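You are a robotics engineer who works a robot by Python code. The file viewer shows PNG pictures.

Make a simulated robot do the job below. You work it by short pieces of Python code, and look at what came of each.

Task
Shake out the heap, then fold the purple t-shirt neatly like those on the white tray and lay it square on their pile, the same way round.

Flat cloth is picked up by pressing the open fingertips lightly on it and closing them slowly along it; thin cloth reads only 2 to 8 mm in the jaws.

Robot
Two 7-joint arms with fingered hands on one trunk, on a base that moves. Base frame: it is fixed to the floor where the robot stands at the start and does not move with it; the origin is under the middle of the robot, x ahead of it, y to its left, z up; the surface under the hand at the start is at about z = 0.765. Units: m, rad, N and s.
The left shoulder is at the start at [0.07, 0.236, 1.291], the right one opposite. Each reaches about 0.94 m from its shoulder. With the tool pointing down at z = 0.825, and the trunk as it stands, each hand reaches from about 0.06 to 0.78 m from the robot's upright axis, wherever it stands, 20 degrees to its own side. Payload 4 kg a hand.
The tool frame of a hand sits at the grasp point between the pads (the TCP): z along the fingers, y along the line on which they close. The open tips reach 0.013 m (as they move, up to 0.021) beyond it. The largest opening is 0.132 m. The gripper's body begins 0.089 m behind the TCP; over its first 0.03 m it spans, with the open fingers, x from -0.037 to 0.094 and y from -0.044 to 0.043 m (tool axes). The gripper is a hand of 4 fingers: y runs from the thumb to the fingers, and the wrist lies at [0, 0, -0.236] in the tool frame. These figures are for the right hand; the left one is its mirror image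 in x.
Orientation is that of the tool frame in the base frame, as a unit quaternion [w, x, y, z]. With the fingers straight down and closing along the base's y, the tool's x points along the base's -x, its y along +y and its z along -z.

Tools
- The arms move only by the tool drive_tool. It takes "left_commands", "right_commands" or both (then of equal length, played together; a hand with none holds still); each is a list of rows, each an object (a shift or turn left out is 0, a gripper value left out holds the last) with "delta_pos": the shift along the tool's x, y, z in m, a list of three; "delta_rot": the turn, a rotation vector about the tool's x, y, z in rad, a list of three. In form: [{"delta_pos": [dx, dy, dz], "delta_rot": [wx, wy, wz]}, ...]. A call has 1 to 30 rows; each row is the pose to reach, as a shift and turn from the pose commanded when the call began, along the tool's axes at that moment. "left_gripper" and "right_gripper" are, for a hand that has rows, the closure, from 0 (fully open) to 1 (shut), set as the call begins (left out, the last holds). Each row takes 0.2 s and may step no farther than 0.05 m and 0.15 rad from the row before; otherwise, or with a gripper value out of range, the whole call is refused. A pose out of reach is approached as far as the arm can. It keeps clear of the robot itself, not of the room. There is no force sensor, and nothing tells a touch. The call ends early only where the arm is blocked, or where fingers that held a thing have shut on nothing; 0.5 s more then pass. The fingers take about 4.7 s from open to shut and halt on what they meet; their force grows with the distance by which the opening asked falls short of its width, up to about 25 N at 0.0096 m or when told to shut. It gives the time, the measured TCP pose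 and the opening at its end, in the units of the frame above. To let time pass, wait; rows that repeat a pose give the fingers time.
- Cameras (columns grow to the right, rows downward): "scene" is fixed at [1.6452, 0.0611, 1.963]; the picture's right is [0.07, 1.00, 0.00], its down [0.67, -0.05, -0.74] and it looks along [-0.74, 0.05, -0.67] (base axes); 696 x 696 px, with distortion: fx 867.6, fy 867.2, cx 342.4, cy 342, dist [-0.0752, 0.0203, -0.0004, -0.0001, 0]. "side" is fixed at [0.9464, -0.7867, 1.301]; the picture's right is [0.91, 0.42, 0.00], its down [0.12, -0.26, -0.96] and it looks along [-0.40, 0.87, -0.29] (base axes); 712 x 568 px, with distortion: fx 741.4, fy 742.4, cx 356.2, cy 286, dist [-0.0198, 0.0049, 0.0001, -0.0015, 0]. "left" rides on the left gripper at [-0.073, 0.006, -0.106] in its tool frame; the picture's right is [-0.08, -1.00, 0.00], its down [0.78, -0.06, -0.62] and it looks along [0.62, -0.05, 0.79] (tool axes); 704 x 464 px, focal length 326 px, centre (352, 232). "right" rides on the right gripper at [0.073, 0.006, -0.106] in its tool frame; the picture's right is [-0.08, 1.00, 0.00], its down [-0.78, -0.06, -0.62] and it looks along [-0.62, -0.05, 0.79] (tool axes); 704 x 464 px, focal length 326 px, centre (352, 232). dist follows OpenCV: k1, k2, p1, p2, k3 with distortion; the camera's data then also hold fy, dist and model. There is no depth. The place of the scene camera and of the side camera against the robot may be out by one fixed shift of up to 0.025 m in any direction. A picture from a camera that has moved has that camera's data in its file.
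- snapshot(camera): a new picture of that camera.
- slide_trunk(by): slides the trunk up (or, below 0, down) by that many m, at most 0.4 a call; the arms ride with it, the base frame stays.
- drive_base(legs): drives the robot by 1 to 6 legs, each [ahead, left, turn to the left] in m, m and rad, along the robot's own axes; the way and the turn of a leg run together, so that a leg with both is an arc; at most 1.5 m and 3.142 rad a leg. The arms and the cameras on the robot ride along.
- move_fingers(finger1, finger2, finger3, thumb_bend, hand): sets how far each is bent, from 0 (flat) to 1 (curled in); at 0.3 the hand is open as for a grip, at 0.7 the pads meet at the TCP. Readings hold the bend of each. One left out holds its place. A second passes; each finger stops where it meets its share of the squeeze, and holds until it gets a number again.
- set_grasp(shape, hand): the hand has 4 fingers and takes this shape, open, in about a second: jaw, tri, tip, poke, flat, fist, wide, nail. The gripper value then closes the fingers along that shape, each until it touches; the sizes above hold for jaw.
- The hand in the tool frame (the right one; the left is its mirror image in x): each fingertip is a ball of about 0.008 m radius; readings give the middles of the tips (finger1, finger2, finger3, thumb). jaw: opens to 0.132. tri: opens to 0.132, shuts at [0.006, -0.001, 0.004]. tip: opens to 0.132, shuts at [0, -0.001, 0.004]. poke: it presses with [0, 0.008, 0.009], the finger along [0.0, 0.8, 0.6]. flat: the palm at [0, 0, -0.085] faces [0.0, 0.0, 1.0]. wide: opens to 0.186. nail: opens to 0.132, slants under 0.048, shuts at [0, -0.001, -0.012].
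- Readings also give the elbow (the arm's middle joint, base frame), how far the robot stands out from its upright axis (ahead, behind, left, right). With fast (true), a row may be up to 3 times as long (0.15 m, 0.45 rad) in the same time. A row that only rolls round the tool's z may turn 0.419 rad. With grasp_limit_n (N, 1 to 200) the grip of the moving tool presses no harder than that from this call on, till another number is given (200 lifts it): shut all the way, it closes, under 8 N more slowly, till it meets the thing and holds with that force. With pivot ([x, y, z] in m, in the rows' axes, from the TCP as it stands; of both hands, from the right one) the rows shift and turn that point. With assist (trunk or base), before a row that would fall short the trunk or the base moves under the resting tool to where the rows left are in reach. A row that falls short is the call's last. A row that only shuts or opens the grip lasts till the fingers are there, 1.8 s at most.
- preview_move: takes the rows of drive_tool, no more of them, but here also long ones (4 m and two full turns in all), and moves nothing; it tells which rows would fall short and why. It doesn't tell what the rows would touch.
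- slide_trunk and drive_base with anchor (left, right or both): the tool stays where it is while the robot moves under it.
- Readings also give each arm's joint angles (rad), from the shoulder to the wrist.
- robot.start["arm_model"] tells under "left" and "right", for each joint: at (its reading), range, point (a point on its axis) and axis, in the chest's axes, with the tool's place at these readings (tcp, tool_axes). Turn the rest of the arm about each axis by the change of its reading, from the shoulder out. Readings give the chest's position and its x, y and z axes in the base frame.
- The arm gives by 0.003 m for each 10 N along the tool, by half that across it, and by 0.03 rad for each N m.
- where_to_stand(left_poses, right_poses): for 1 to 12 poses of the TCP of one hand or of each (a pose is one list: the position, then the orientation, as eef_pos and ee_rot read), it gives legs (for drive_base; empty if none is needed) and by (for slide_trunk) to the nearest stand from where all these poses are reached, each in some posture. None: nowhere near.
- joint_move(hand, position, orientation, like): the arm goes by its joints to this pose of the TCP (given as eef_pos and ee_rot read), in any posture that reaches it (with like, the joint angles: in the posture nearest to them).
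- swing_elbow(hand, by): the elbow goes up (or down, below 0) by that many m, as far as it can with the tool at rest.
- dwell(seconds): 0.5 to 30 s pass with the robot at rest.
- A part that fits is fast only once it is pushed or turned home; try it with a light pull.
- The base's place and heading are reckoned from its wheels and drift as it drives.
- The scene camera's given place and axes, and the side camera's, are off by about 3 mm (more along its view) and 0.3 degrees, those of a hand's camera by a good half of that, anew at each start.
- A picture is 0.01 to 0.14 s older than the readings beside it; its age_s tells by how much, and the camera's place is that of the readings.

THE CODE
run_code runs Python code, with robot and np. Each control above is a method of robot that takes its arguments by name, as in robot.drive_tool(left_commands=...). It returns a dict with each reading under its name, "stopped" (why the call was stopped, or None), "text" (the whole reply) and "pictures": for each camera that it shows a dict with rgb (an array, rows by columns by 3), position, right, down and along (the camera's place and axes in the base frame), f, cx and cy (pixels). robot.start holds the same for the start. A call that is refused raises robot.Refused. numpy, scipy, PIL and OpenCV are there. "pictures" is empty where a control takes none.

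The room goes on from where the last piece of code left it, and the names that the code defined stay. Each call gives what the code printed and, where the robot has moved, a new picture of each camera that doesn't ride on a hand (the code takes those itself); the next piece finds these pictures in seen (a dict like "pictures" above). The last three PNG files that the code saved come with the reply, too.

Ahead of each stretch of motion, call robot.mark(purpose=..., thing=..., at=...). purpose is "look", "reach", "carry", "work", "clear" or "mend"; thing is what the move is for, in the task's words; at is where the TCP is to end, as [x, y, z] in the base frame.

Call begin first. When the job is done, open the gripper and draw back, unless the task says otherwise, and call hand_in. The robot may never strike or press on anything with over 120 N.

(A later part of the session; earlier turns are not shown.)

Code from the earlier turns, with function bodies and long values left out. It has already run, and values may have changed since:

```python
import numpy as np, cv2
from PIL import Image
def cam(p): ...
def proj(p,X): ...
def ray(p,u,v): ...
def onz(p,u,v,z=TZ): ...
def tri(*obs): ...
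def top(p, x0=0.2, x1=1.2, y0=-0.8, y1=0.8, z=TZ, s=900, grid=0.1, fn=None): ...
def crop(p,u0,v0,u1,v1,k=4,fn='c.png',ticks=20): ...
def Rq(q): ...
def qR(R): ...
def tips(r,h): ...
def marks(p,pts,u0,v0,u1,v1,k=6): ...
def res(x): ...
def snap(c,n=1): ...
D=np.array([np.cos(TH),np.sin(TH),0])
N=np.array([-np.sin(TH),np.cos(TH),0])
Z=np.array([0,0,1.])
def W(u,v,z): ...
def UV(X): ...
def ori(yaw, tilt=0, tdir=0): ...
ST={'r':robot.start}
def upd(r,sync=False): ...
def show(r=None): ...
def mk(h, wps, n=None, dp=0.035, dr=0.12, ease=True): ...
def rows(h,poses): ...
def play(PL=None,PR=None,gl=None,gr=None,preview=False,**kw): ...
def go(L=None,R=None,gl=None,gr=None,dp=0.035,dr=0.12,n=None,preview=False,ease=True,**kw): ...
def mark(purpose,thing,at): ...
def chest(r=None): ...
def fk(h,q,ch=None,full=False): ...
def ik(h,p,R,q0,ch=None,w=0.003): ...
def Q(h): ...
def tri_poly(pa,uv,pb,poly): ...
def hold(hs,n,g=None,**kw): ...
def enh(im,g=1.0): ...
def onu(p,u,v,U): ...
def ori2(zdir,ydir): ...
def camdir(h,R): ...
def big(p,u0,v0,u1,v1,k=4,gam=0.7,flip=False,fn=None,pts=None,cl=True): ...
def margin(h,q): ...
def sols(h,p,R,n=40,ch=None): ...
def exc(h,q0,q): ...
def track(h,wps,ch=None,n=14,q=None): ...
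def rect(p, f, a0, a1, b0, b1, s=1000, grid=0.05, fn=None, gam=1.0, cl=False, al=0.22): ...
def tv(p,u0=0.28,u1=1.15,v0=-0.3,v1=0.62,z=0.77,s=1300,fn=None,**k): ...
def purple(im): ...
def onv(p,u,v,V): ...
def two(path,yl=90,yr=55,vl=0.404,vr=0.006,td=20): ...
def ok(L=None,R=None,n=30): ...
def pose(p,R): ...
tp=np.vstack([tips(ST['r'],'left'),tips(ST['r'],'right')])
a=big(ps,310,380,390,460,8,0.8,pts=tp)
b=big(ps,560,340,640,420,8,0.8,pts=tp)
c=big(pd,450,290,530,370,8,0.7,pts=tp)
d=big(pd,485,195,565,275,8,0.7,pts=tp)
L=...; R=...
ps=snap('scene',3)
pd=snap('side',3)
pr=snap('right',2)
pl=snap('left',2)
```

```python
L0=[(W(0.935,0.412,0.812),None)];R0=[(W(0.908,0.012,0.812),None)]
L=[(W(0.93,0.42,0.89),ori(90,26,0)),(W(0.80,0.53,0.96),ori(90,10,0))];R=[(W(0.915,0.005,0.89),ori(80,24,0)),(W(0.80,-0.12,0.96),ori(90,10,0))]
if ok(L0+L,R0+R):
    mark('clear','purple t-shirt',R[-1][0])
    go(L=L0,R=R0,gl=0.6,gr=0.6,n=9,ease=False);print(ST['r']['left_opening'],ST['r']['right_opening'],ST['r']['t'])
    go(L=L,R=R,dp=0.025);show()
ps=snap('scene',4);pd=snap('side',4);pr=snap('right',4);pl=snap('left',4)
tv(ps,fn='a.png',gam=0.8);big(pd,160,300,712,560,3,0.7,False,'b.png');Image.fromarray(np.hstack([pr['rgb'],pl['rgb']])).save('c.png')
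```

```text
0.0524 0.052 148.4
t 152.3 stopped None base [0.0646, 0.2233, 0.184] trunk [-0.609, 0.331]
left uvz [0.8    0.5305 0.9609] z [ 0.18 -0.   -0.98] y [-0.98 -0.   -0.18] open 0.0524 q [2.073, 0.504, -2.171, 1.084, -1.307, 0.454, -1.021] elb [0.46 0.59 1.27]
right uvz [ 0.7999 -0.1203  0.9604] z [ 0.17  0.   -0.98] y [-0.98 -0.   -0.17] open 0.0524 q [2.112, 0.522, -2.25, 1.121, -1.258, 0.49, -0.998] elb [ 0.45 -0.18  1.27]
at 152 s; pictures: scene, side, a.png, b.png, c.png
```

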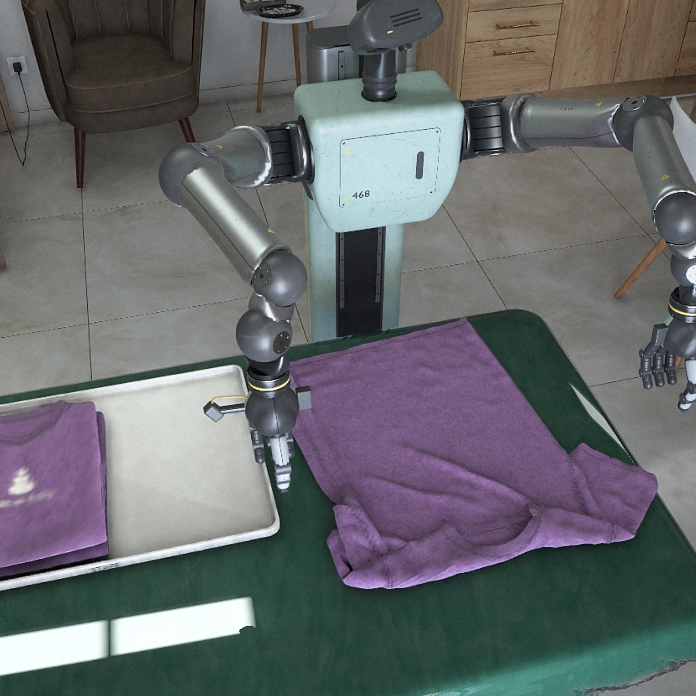

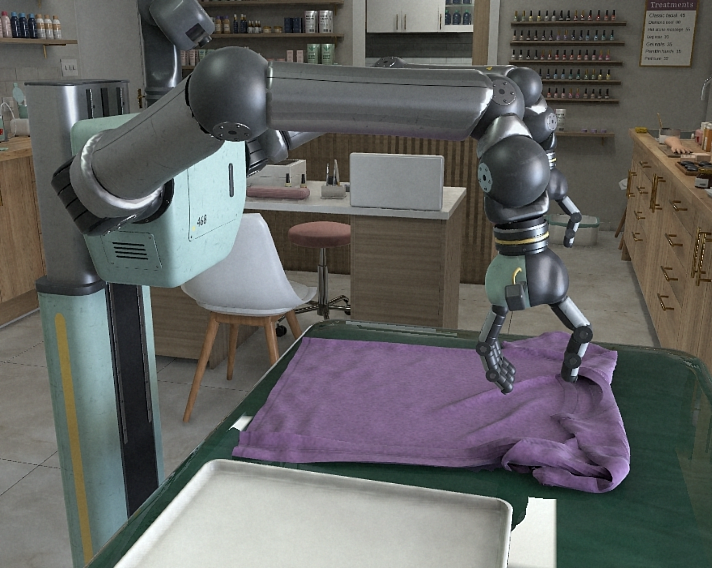

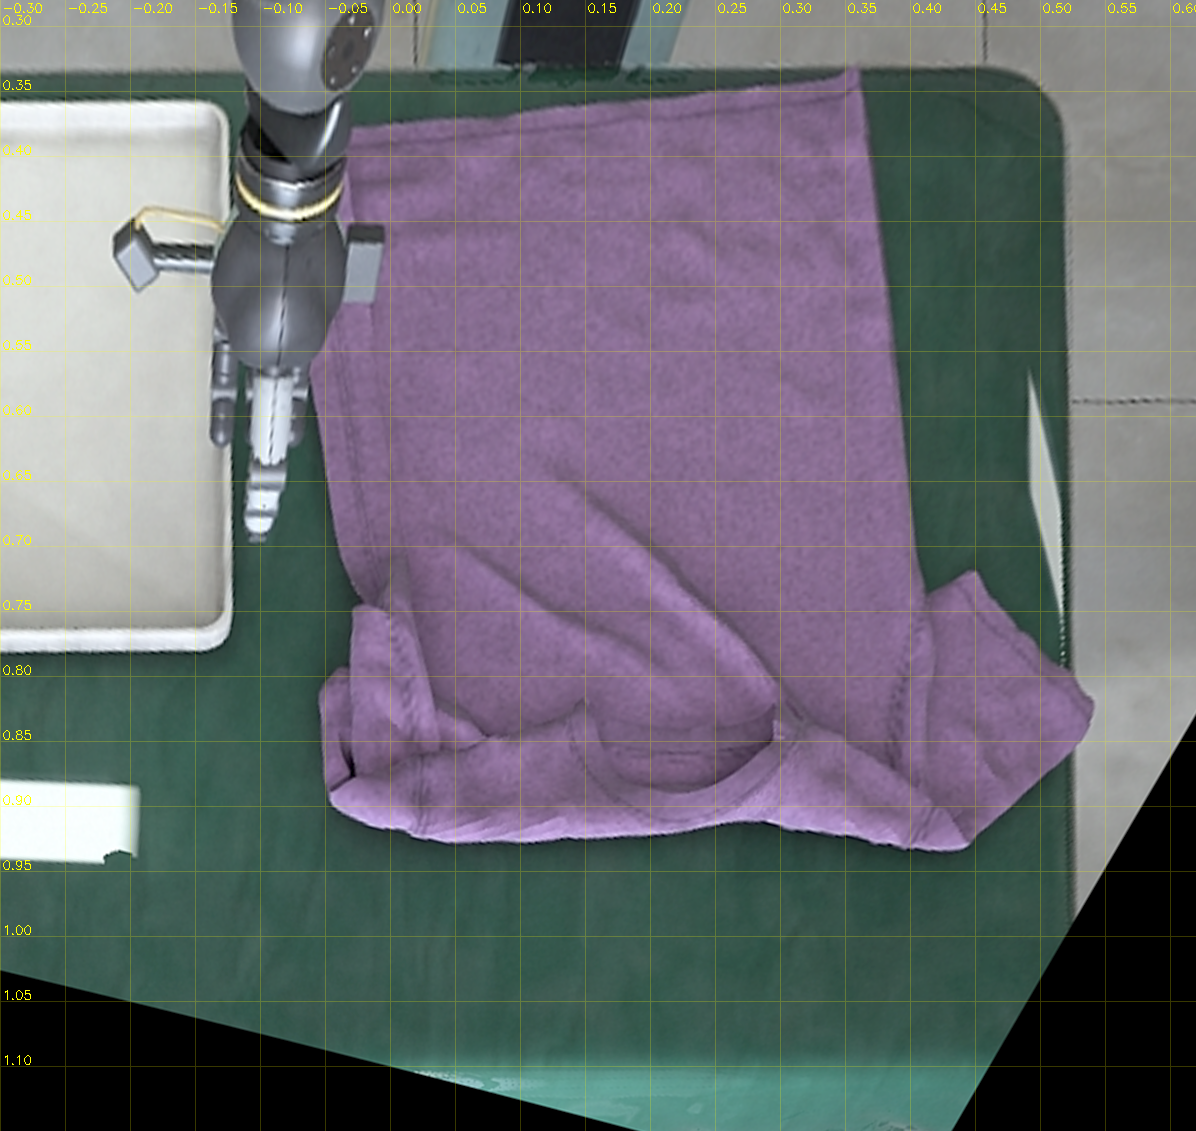

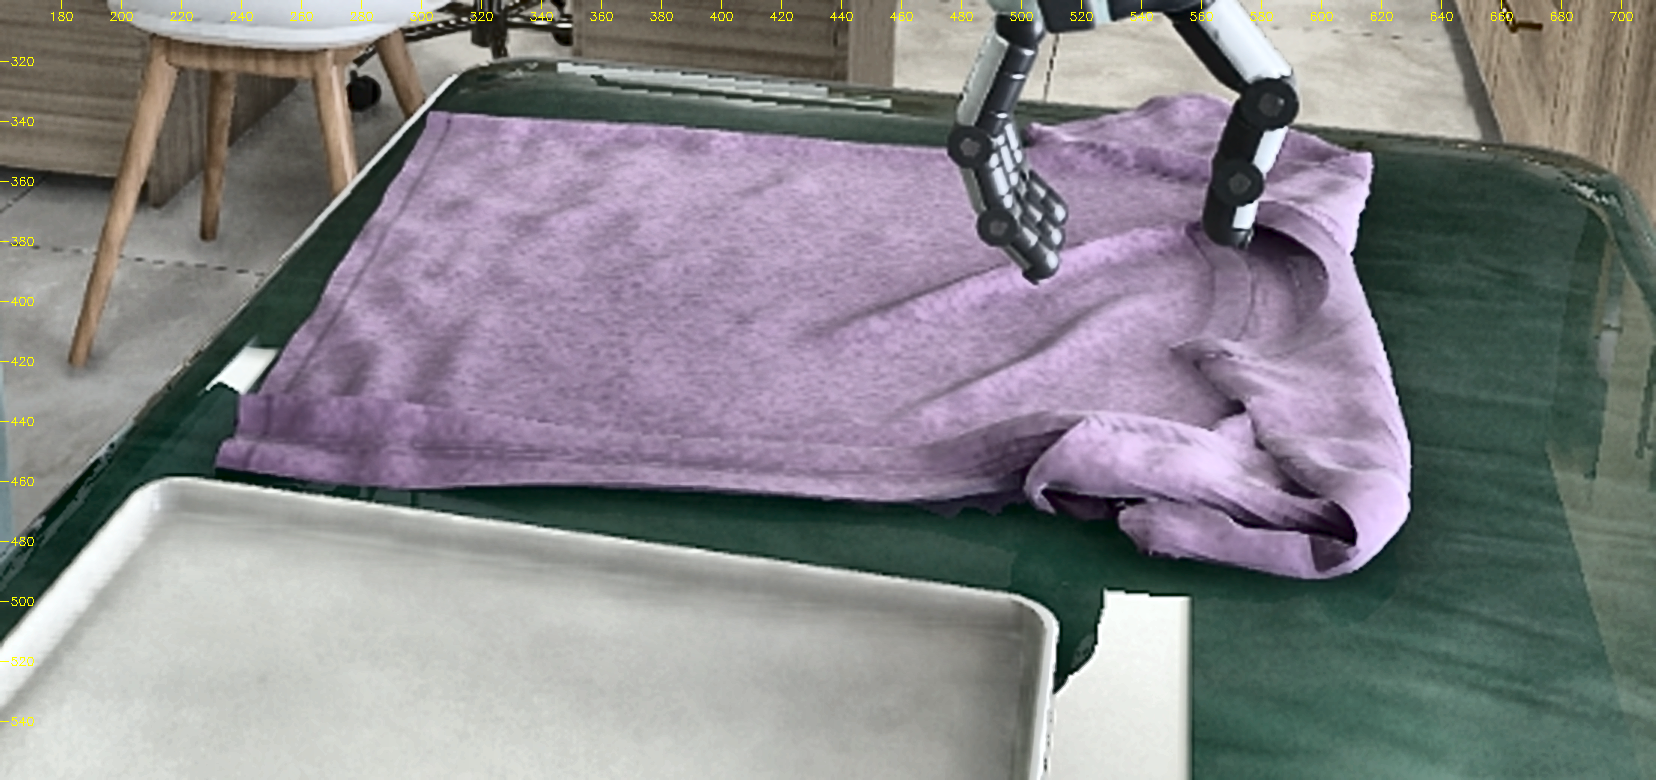

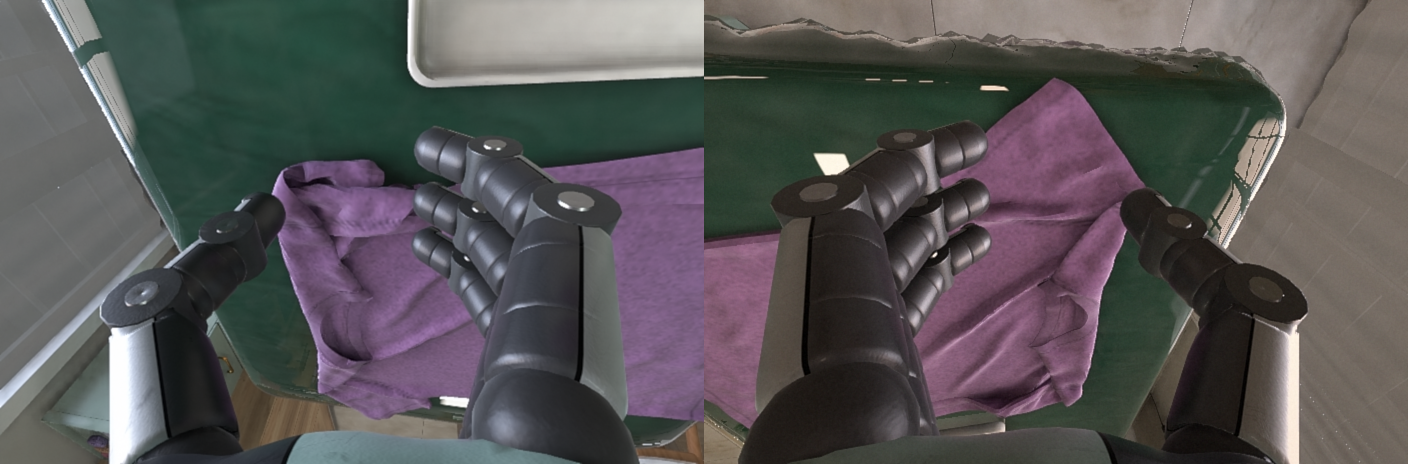

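```python
show()
ps=snap('scene',8);pd=snap('side',8);pr=snap('right',8);pl=snap('left',8)
tv(ps,u0=0.68,u1=1.0,v0=-0.12,v1=0.56,z=0.78,s=2200,fn='a.png',gam=0.8,cl=True)
big(pr,260,130,470,430,4,0.7,False,'b.png')
big(pd,480,350,650,510,8,0.7,False,'c.png');
```

```text
t 152.3 stopped None base [0.0646, 0.2233, 0.184] trunk [-0.609, 0.331]
left uvz [0.8    0.5305 0.9609] z [ 0.18 -0.   -0.98] y [-0.98 -0.   -0.18] open 0.0524 q [2.073, 0.504, -2.171, 1.084, -1.307, 0.454, -1.021] elb [0.46 0.59 1.27]
right uvz [ 0.7999 -0.1203  0.9604] z [ 0.17  0.   -0.98] y [-0.98 -0.   -0.17] open 0.0524 q [2.112, 0.522, -2.25, 1.121, -1.258, 0.49, -0.998] elb [ 0.45 -0.18  1.27]
at 152 s; pictures: a.png, b.png, c.png
```

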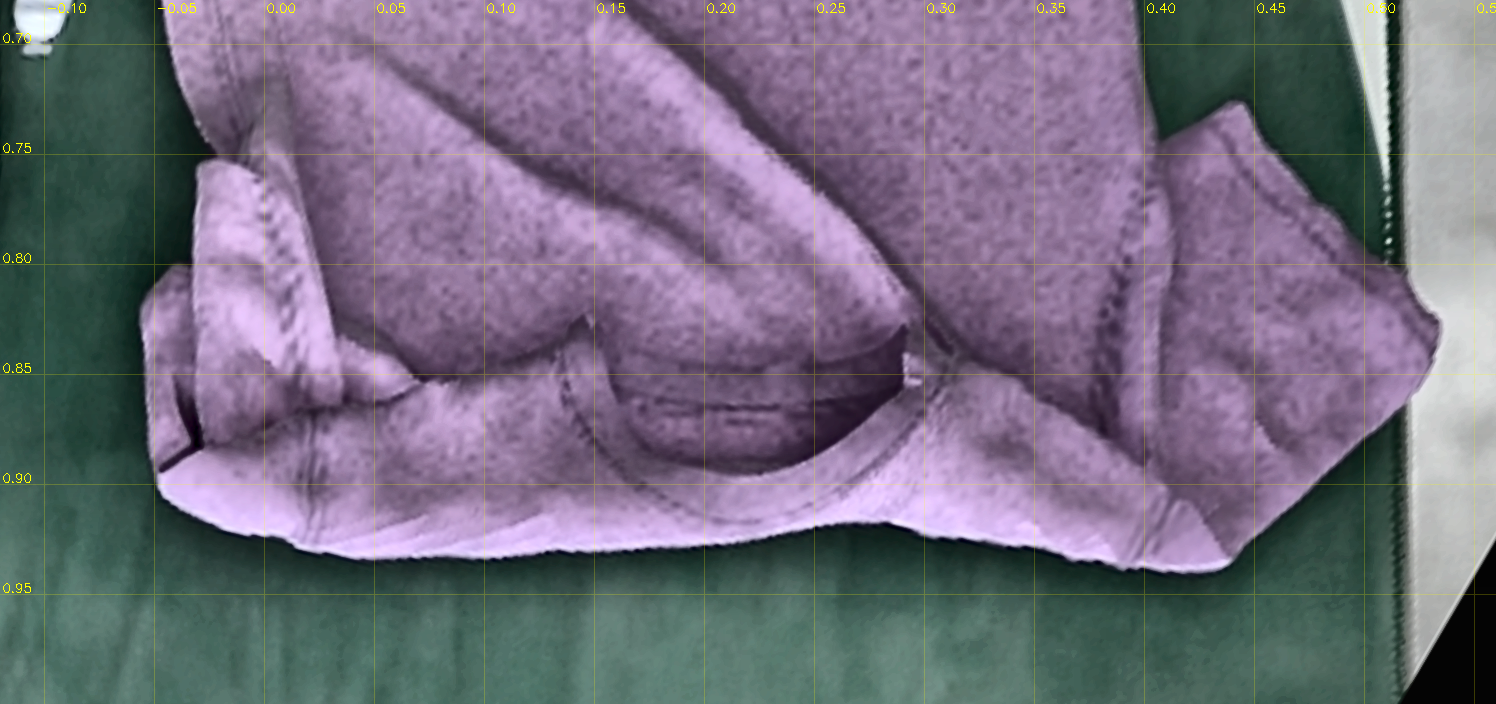

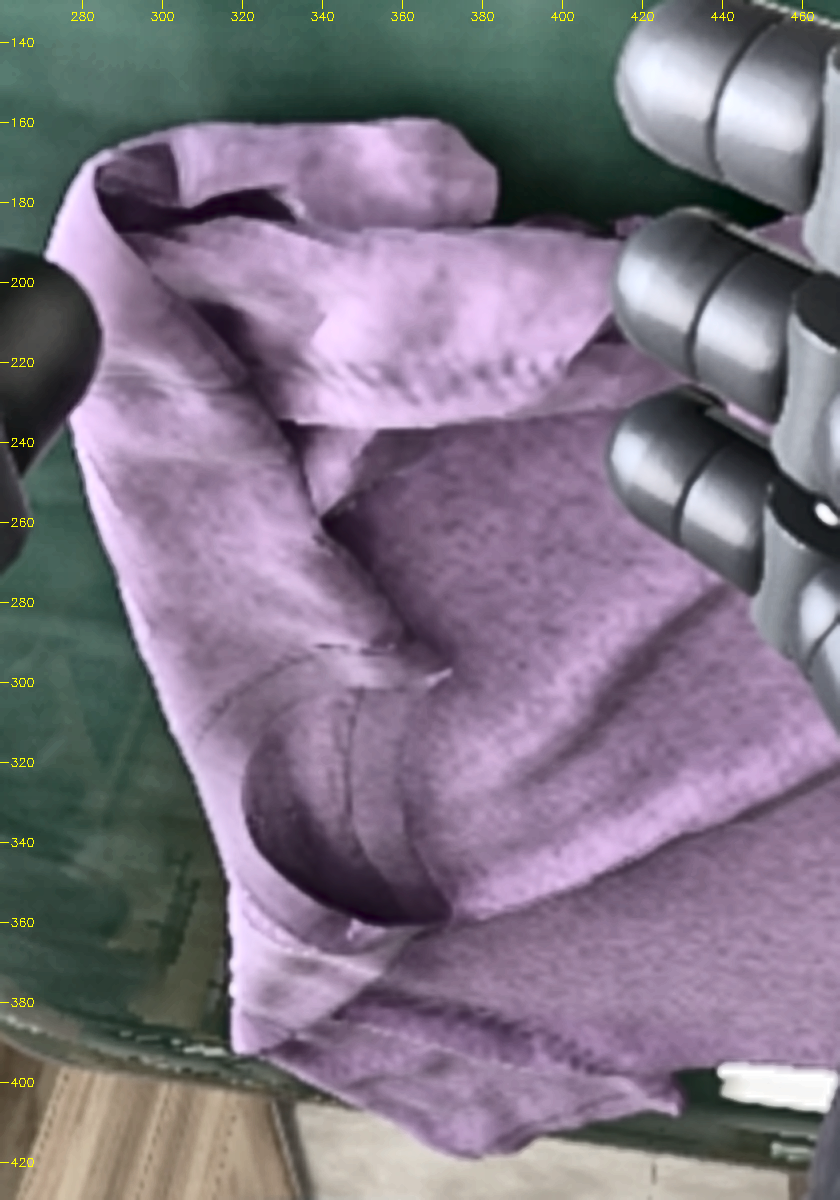

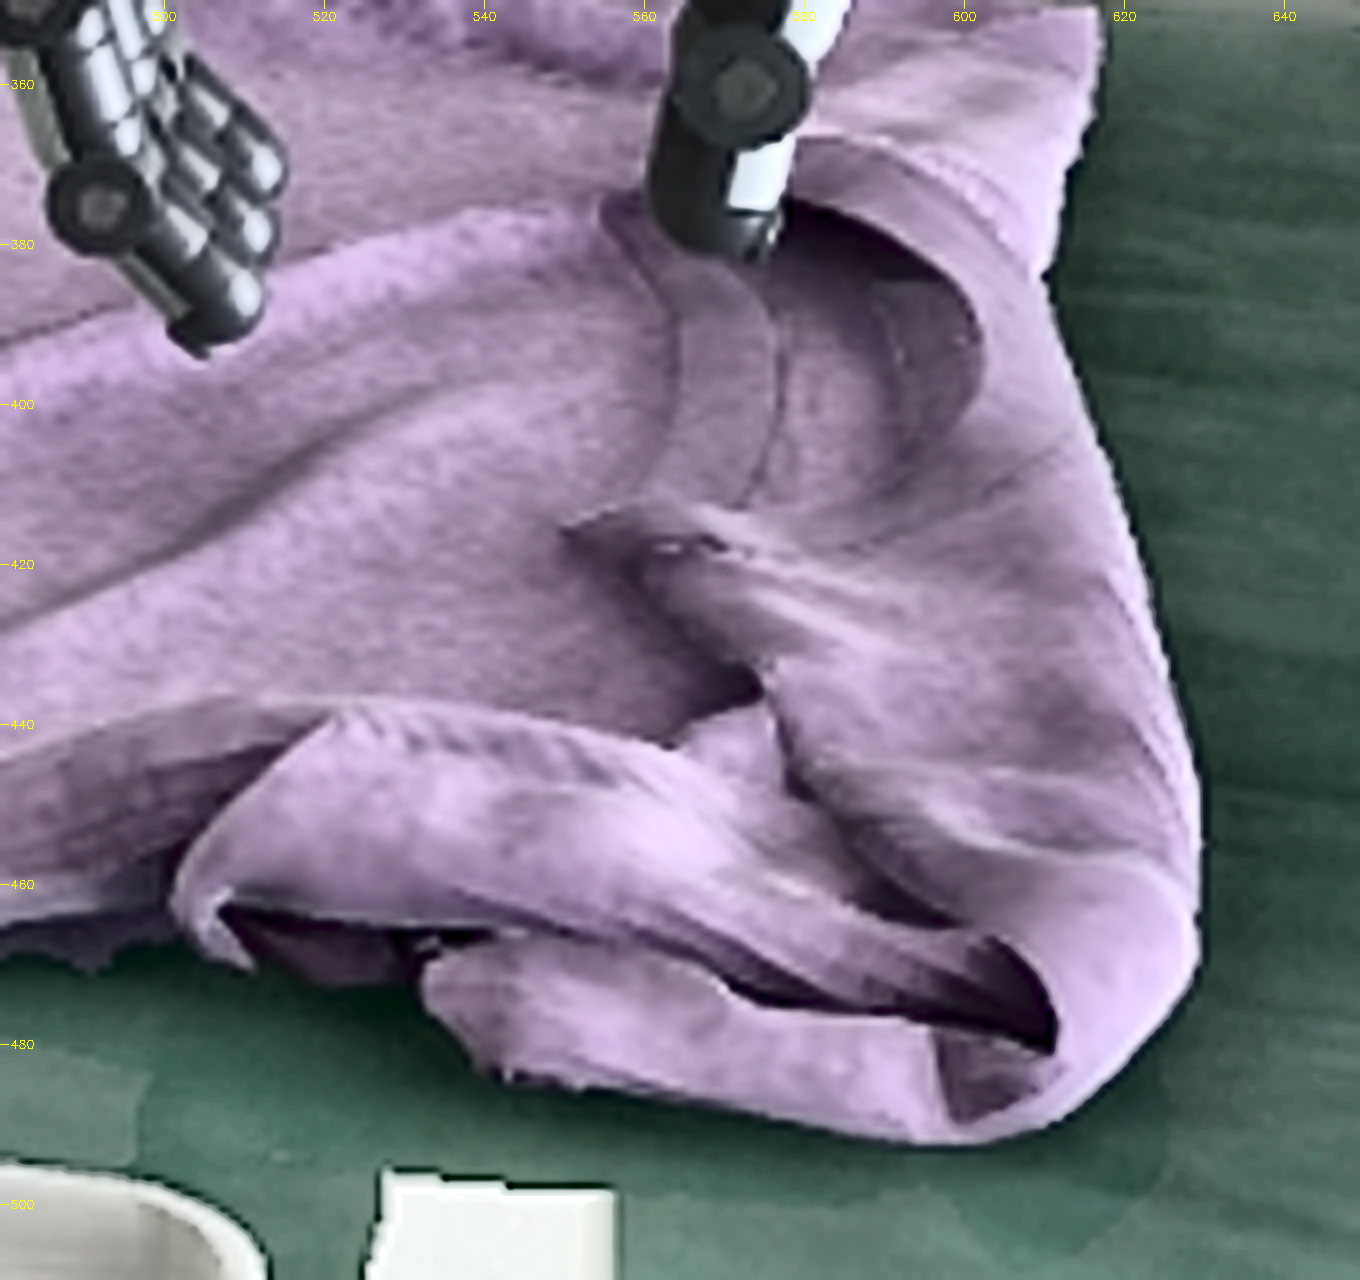

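```python
def sp(u,v,z=0.78,p=None): return tuple(proj(p or ps,W(u,v,z)[None])[0])
print('R collar pt',UV(tri((ps,*sp(0.824,0.146)),(pd,549,416),(pr,372,297))[0]),tri((ps,*sp(0.824,0.146)),(pd,549,416),(pr,372,297))[1])
pe=[(372,297),(358,287),(340,262),(332,238),(321,224),(296,192)]
for uv in [(0.842,0.125),(0.849,0.10),(0.855,0.07),(0.868,0.02)]: print('R edge',uv,tri_poly(ps,sp(*uv),pr,pe))
print('R cuff',tri_poly(ps,sp(0.801,-0.04),pr,[(368,160),(384,172),(384,184)]),tri_poly(ps,sp(0.753,-0.025),pd,[(501,461),(510,448),(521,438)]))
big(pl,290,60,450,420,4,0.6,False,'b.png',pts=[W(0.846,0.313,0.78),W(0.862,0.345,0.78),W(0.885,0.385,0.78),W(0.846,0.313,0.80)])
```

```text
R collar pt [0.8211 0.1469 0.7763] [0.0004, 0.0041, 0.0038]
R edge (0.842, 0.125) (array([0.8422, 0.125 , 0.7803]), 0.0, array([358., 287.]))
R edge (0.849, 0.1) (array([0.852 , 0.0984, 0.7836]), 0.0008, array([348., 273.]))
R edge (0.855, 0.07) (array([0.8606, 0.0677, 0.7881]), 0.0004, array([339., 258.]))
R edge (0.868, 0.02) (array([0.8741, 0.0181, 0.7898]), 0.0002, array([322., 225.]))
R cuff (array([ 0.8053, -0.0408,  0.7863]), 0.0002, array([384., 177.])) (array([ 0.7563, -0.0257,  0.7851]), 0.0004, array([501., 461.]))
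at 152 s; pictures: b.png
```

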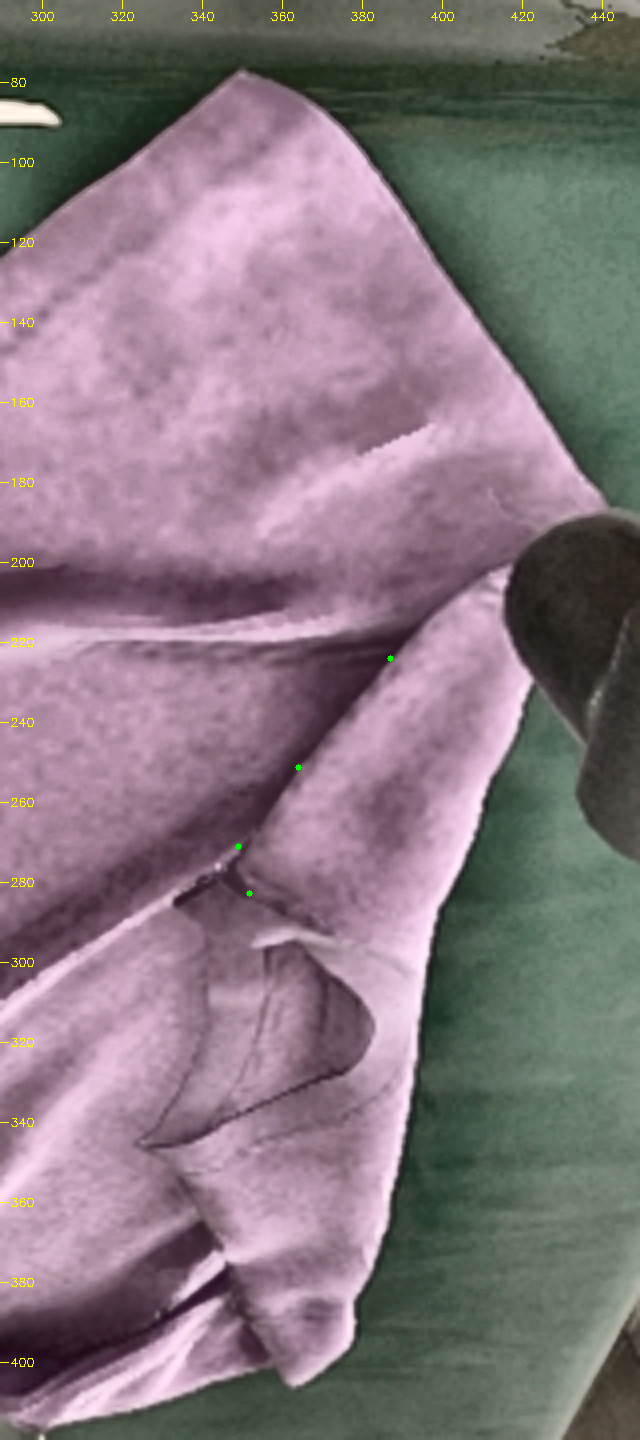

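```python
print(ST['r']['right_fingertips'],ST['r']['left_fingertips'])
def tipw(h,R,i=1): return R.apply(np.array(ST['r'][h+'_fingertips'][i]))
RRs=ori(95,40,5);RLs=ori(75,40,-15)
oR=tipw('right',RRs);oL=tipw('left',RLs);print(UV(oR),UV(oL))
dL=D*np.cos(np.radians(-15))+N*np.sin(np.radians(-15));dR=D
eR=W(0.852,0.100,0.7825);eL=W(0.856,0.332,0.7825)
R=[(eR-0.035*dR-oR+0.06*Z-0.03*N,RRs),(eR-0.028*dR-oR,RRs)];L=[(eL-0.035*dL-oL+0.06*Z+0.03*N,RLs),(eL-0.028*dL-oL,RLs)]
R2=[(eR+0.012*dR-oR,RRs)];L2=[(eL+0.012*dL-oL,RLs)]
if ok(L+L2,R+R2):
    mark('mend','purple t-shirt',R2[-1][0])
    go(L=L,R=R,dp=0.022);go(L=L2,R=R2,dp=0.011);show()
ps=snap('scene',3);pd=snap('side',3);pr=snap('right',3);pl=snap('left',3)
big(pd,480,300,680,510,6,0.7,False,'b.png');Image.fromarray(np.hstack([big(pr,150,0,560,400,2,0.6),big(pl,150,0,560,400,2,0.6)])).save('c.png')
```

```text
[[0.0227, 0.0338, 0.0047], [-0.0006, 0.0341, 0.0059], [-0.0236, 0.0344, 0.0046], [-0.0003, -0.0363, 0.0042]] [[-0.0229, 0.0339, 0.0048], [-0.0002, 0.0337, 0.0045], [0.0227, 0.0349, 0.0047], [0.0001, -0.0357, 0.0036]]
[-0.0223 -0.0013 -0.0264] [-0.0221  0.0061 -0.0251]
t 158.4 stopped None base [0.0646, 0.2233, 0.184] trunk [-0.609, 0.331]
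left uvz [0.8901 0.322  0.809 ] z [ 0.62 -0.16 -0.77] y [-0.74  0.19 -0.64] open 0.0524 q [1.716, 0.387, -2.089, 1.3, -0.611, -0.197, -0.888] elb [0.5  0.55 1.16]
right uvz [0.8854 0.1016 0.8088] z [ 0.64  0.06 -0.77] y [-0.76 -0.06 -0.64] open 0.0524 q [1.752, 0.323, -2.143, 1.323, -0.696, -0.284, -0.632] elb [ 0.51 -0.11  1.17]
at 158 s; pictures: scene, side, b.png, c.png
```

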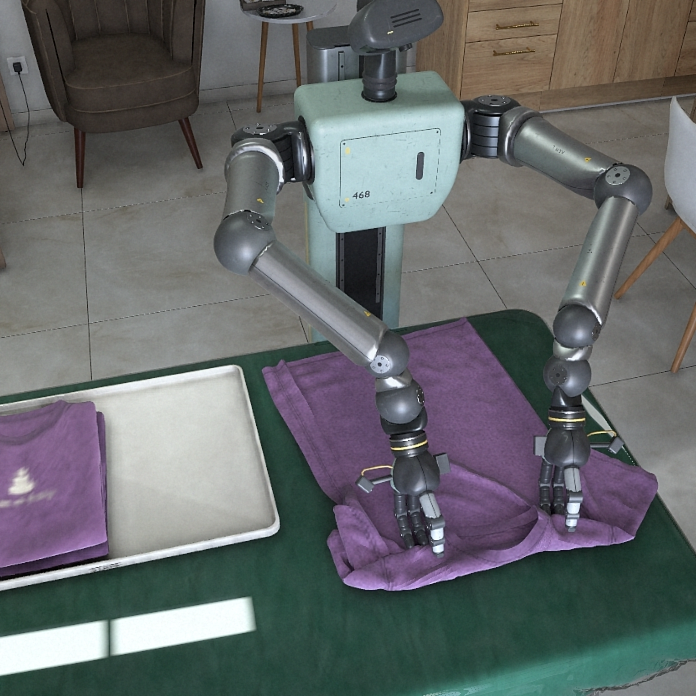

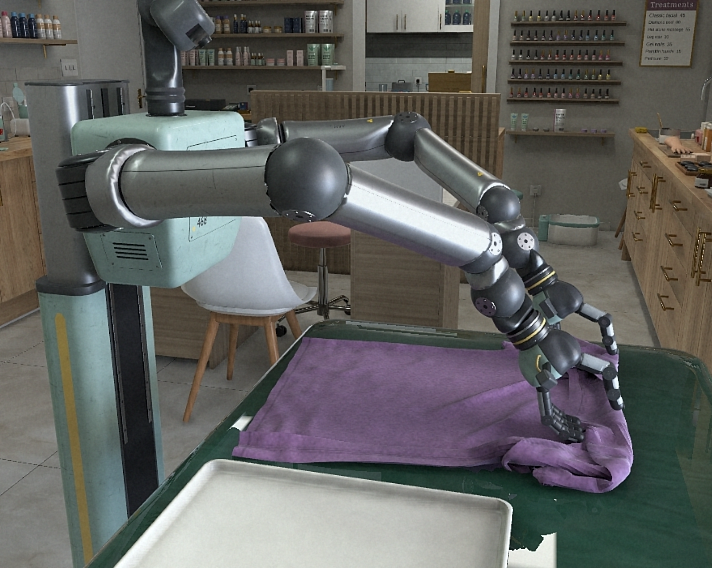

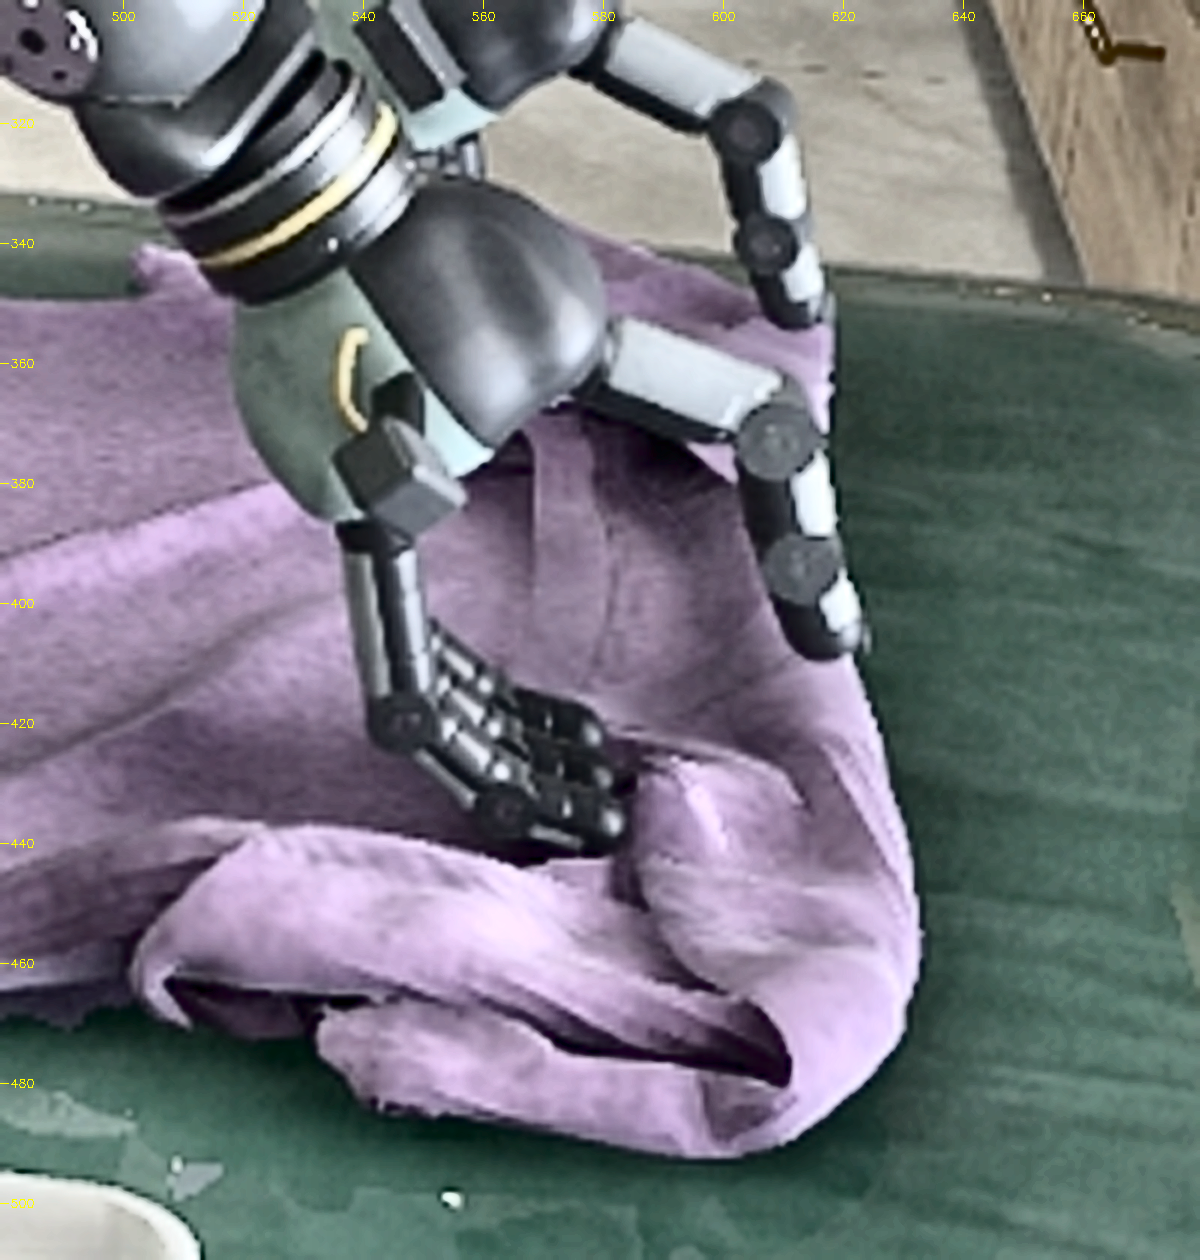

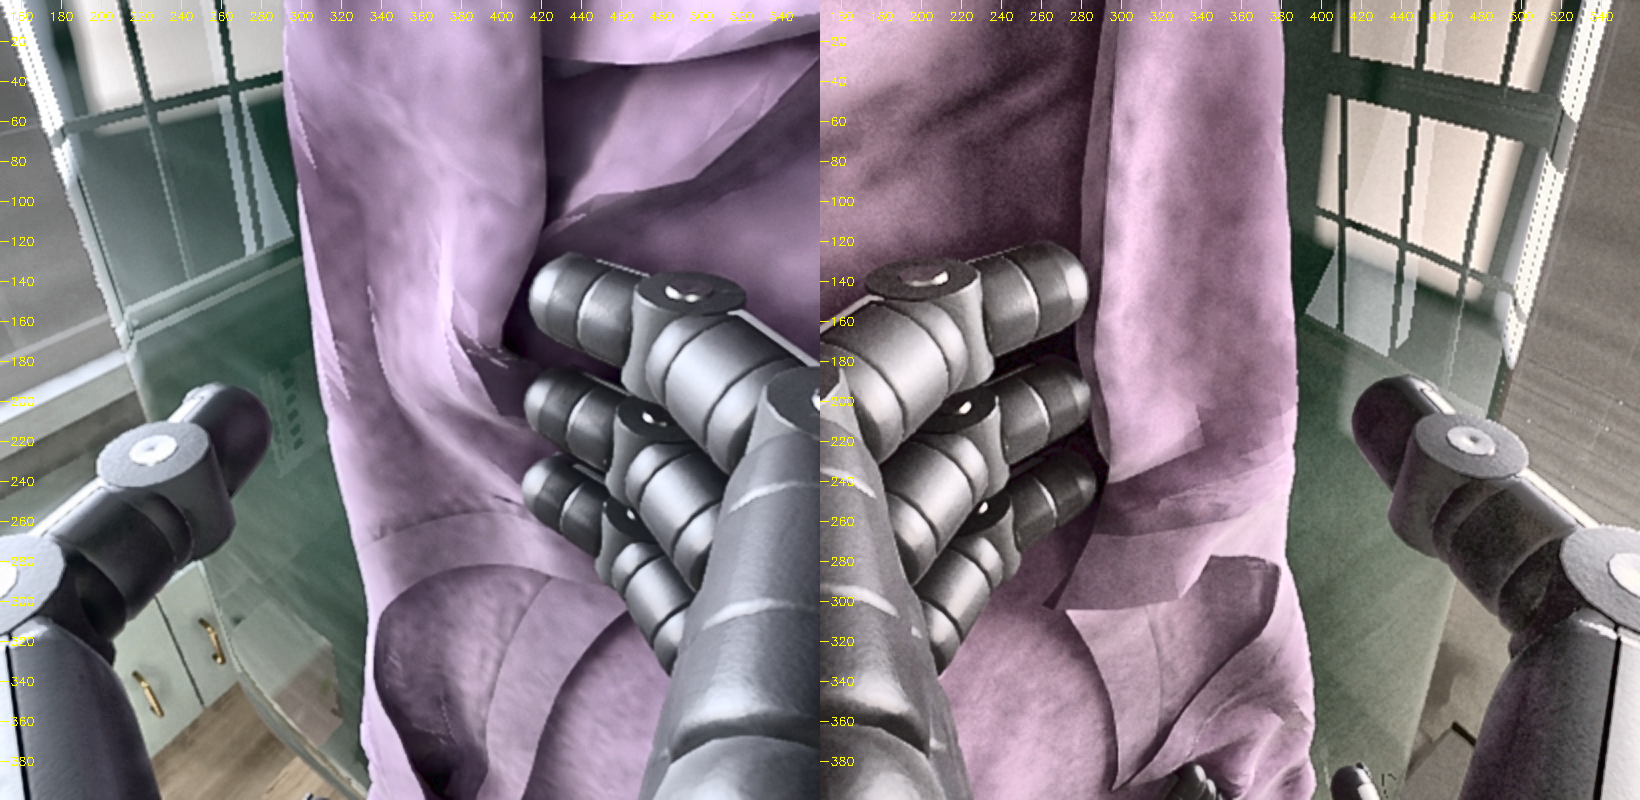

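```python
def tipgo(h,u,v,z,R,i=1): return (W(u,v,z)-tipw(h,R,i),R)
R=[tipgo('right',0.945,0.097,0.7825,ori(92,46,3))];L=[tipgo('left',0.945,0.316,0.7825,ori(80,46,-8))]
if ok(L,R):
    mark('mend','purple t-shirt',R[-1][0]);go(L=L,R=R,dp=0.012);show()
ps=snap('scene',3);pd=snap('side',3);pr=snap('right',3);pl=snap('left',3)
big(pd,500,300,712,520,5,0.7,False,'b.png');Image.fromarray(np.hstack([big(pr,150,0,560,400,2,0.6),big(pl,150,0,560,400,2,0.6)])).save('c.png')
```

```text
t 161.4 stopped None base [0.0646, 0.2234, 0.184] trunk [-0.609, 0.331]
left uvz [0.9649 0.3119 0.8109] z [ 0.71 -0.11 -0.7 ] y [-0.68  0.13 -0.72] open 0.0524 q [1.618, 0.209, -2.08, 0.944, -0.548, -0.185, -0.92] elb [0.52 0.49 1.13]
right uvz [0.9641 0.0972 0.8117] z [ 0.72  0.04 -0.69] y [-0.69 -0.02 -0.72] open 0.0524 q [1.653, 0.199, -2.147, 0.97, -0.585, -0.223, -0.724] elb [ 0.52 -0.07  1.14]
at 162 s; pictures: scene, side, b.png, c.png
```

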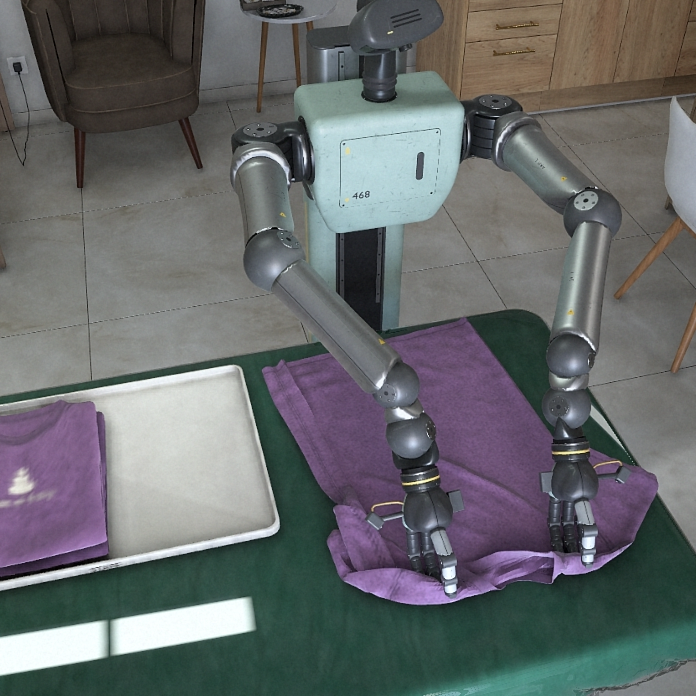

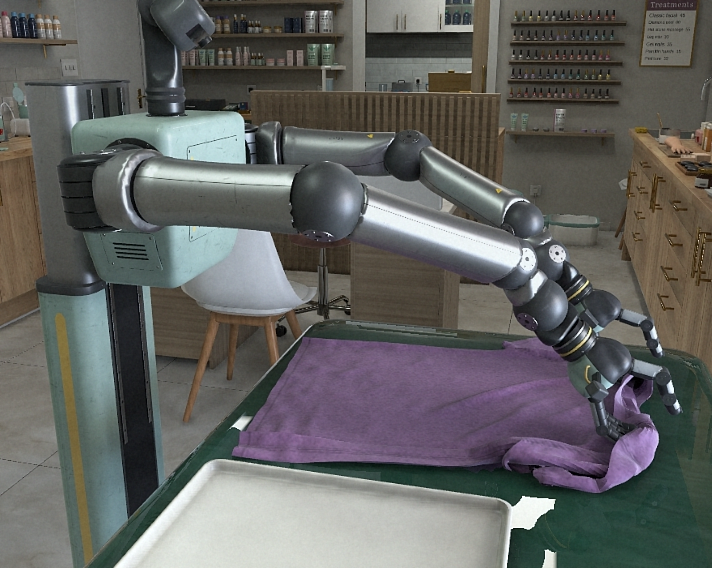

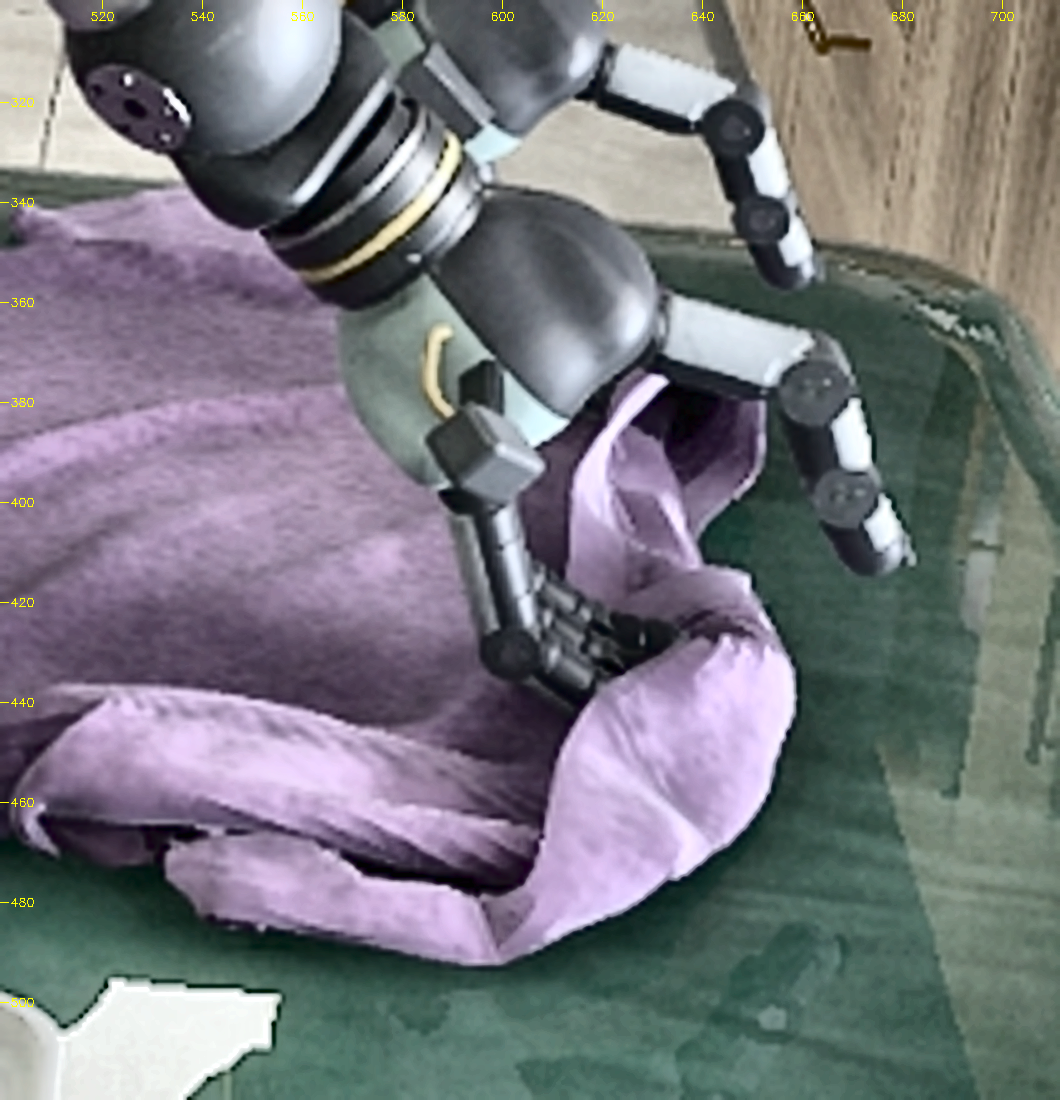

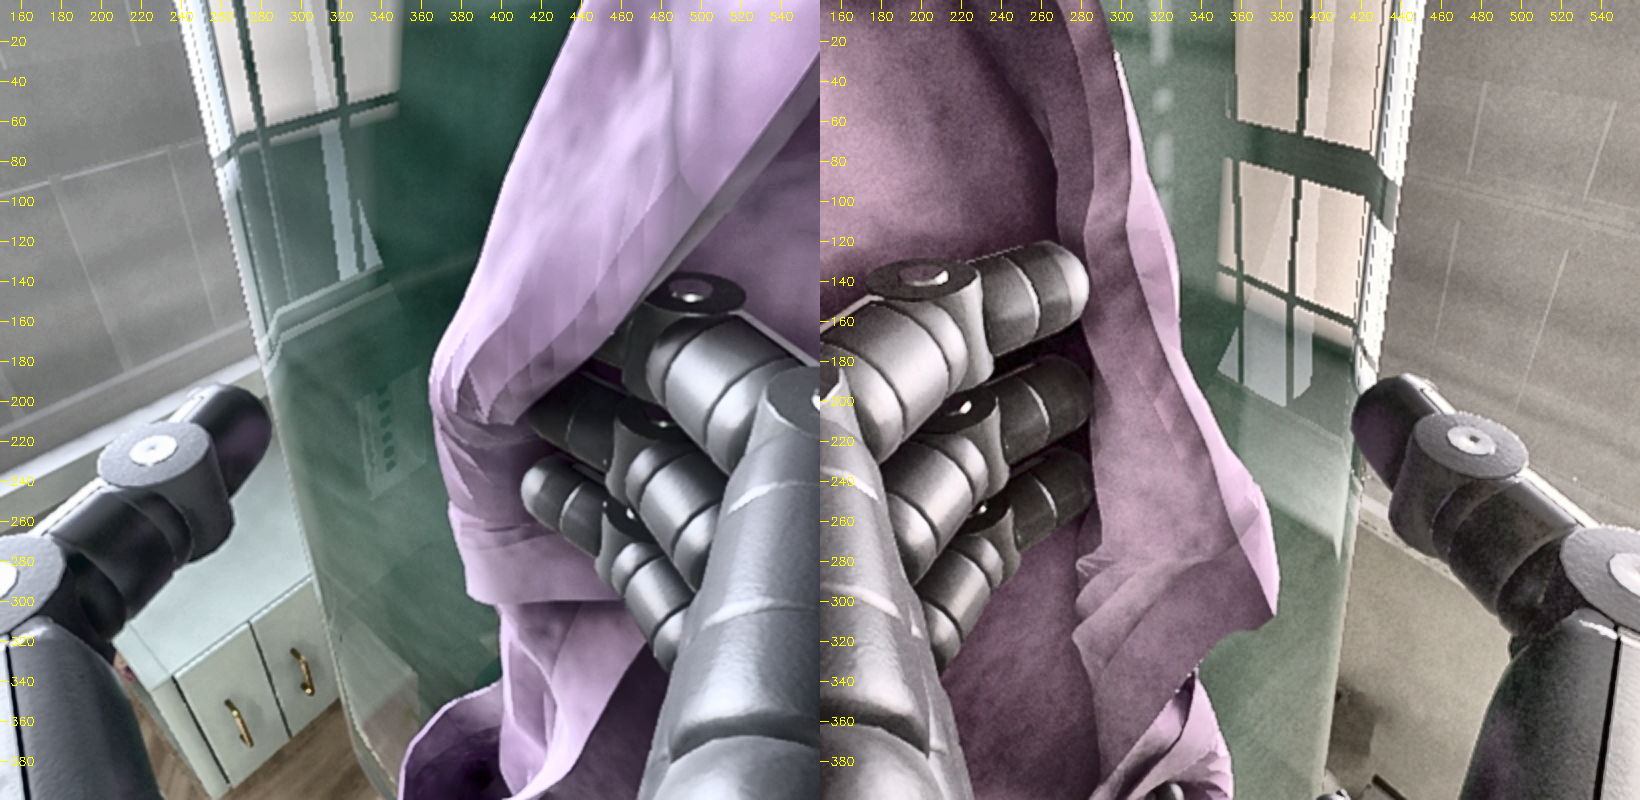

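```python
for tl in (52,56,60):
    R=[tipgo('right',1.0,0.092,0.7835,ori(92,tl,3))];L=[tipgo('left',0.99,0.314,0.7835,ori(85,tl,-5))]
    if ok(L,R):
        mark('mend','purple t-shirt',R[-1][0]);go(L=L,R=R,dp=0.011);show();break
ps=snap('scene',3);pd=snap('side',3);pr=snap('right',3);pl=snap('left',3)
big(pd,500,300,712,520,5,0.7,False,'b.png');Image.fromarray(np.hstack([big(pr,150,0,560,400,2,0.6),big(pl,150,0,560,400,2,0.6)])).save('c.png')
```

```text
t 164.1 stopped None base [0.0646, 0.2233, 0.184] trunk [-0.609, 0.331]
left uvz [1.0085 0.3126 0.8137] z [ 0.79 -0.07 -0.61] y [-0.61  0.05 -0.79] open 0.0524 q [1.536, 0.105, -2.075, 0.702, -0.457, -0.197, -0.923] elb [0.52 0.46 1.1 ]
right uvz [1.0163 0.0912 0.8141] z [ 0.79  0.04 -0.62] y [-0.62 -0.02 -0.79] open 0.0524 q [1.555, 0.093, -2.171, 0.663, -0.457, -0.15, -0.815] elb [ 0.52 -0.03  1.11]
at 164 s; pictures: scene, side, b.png, c.png
```

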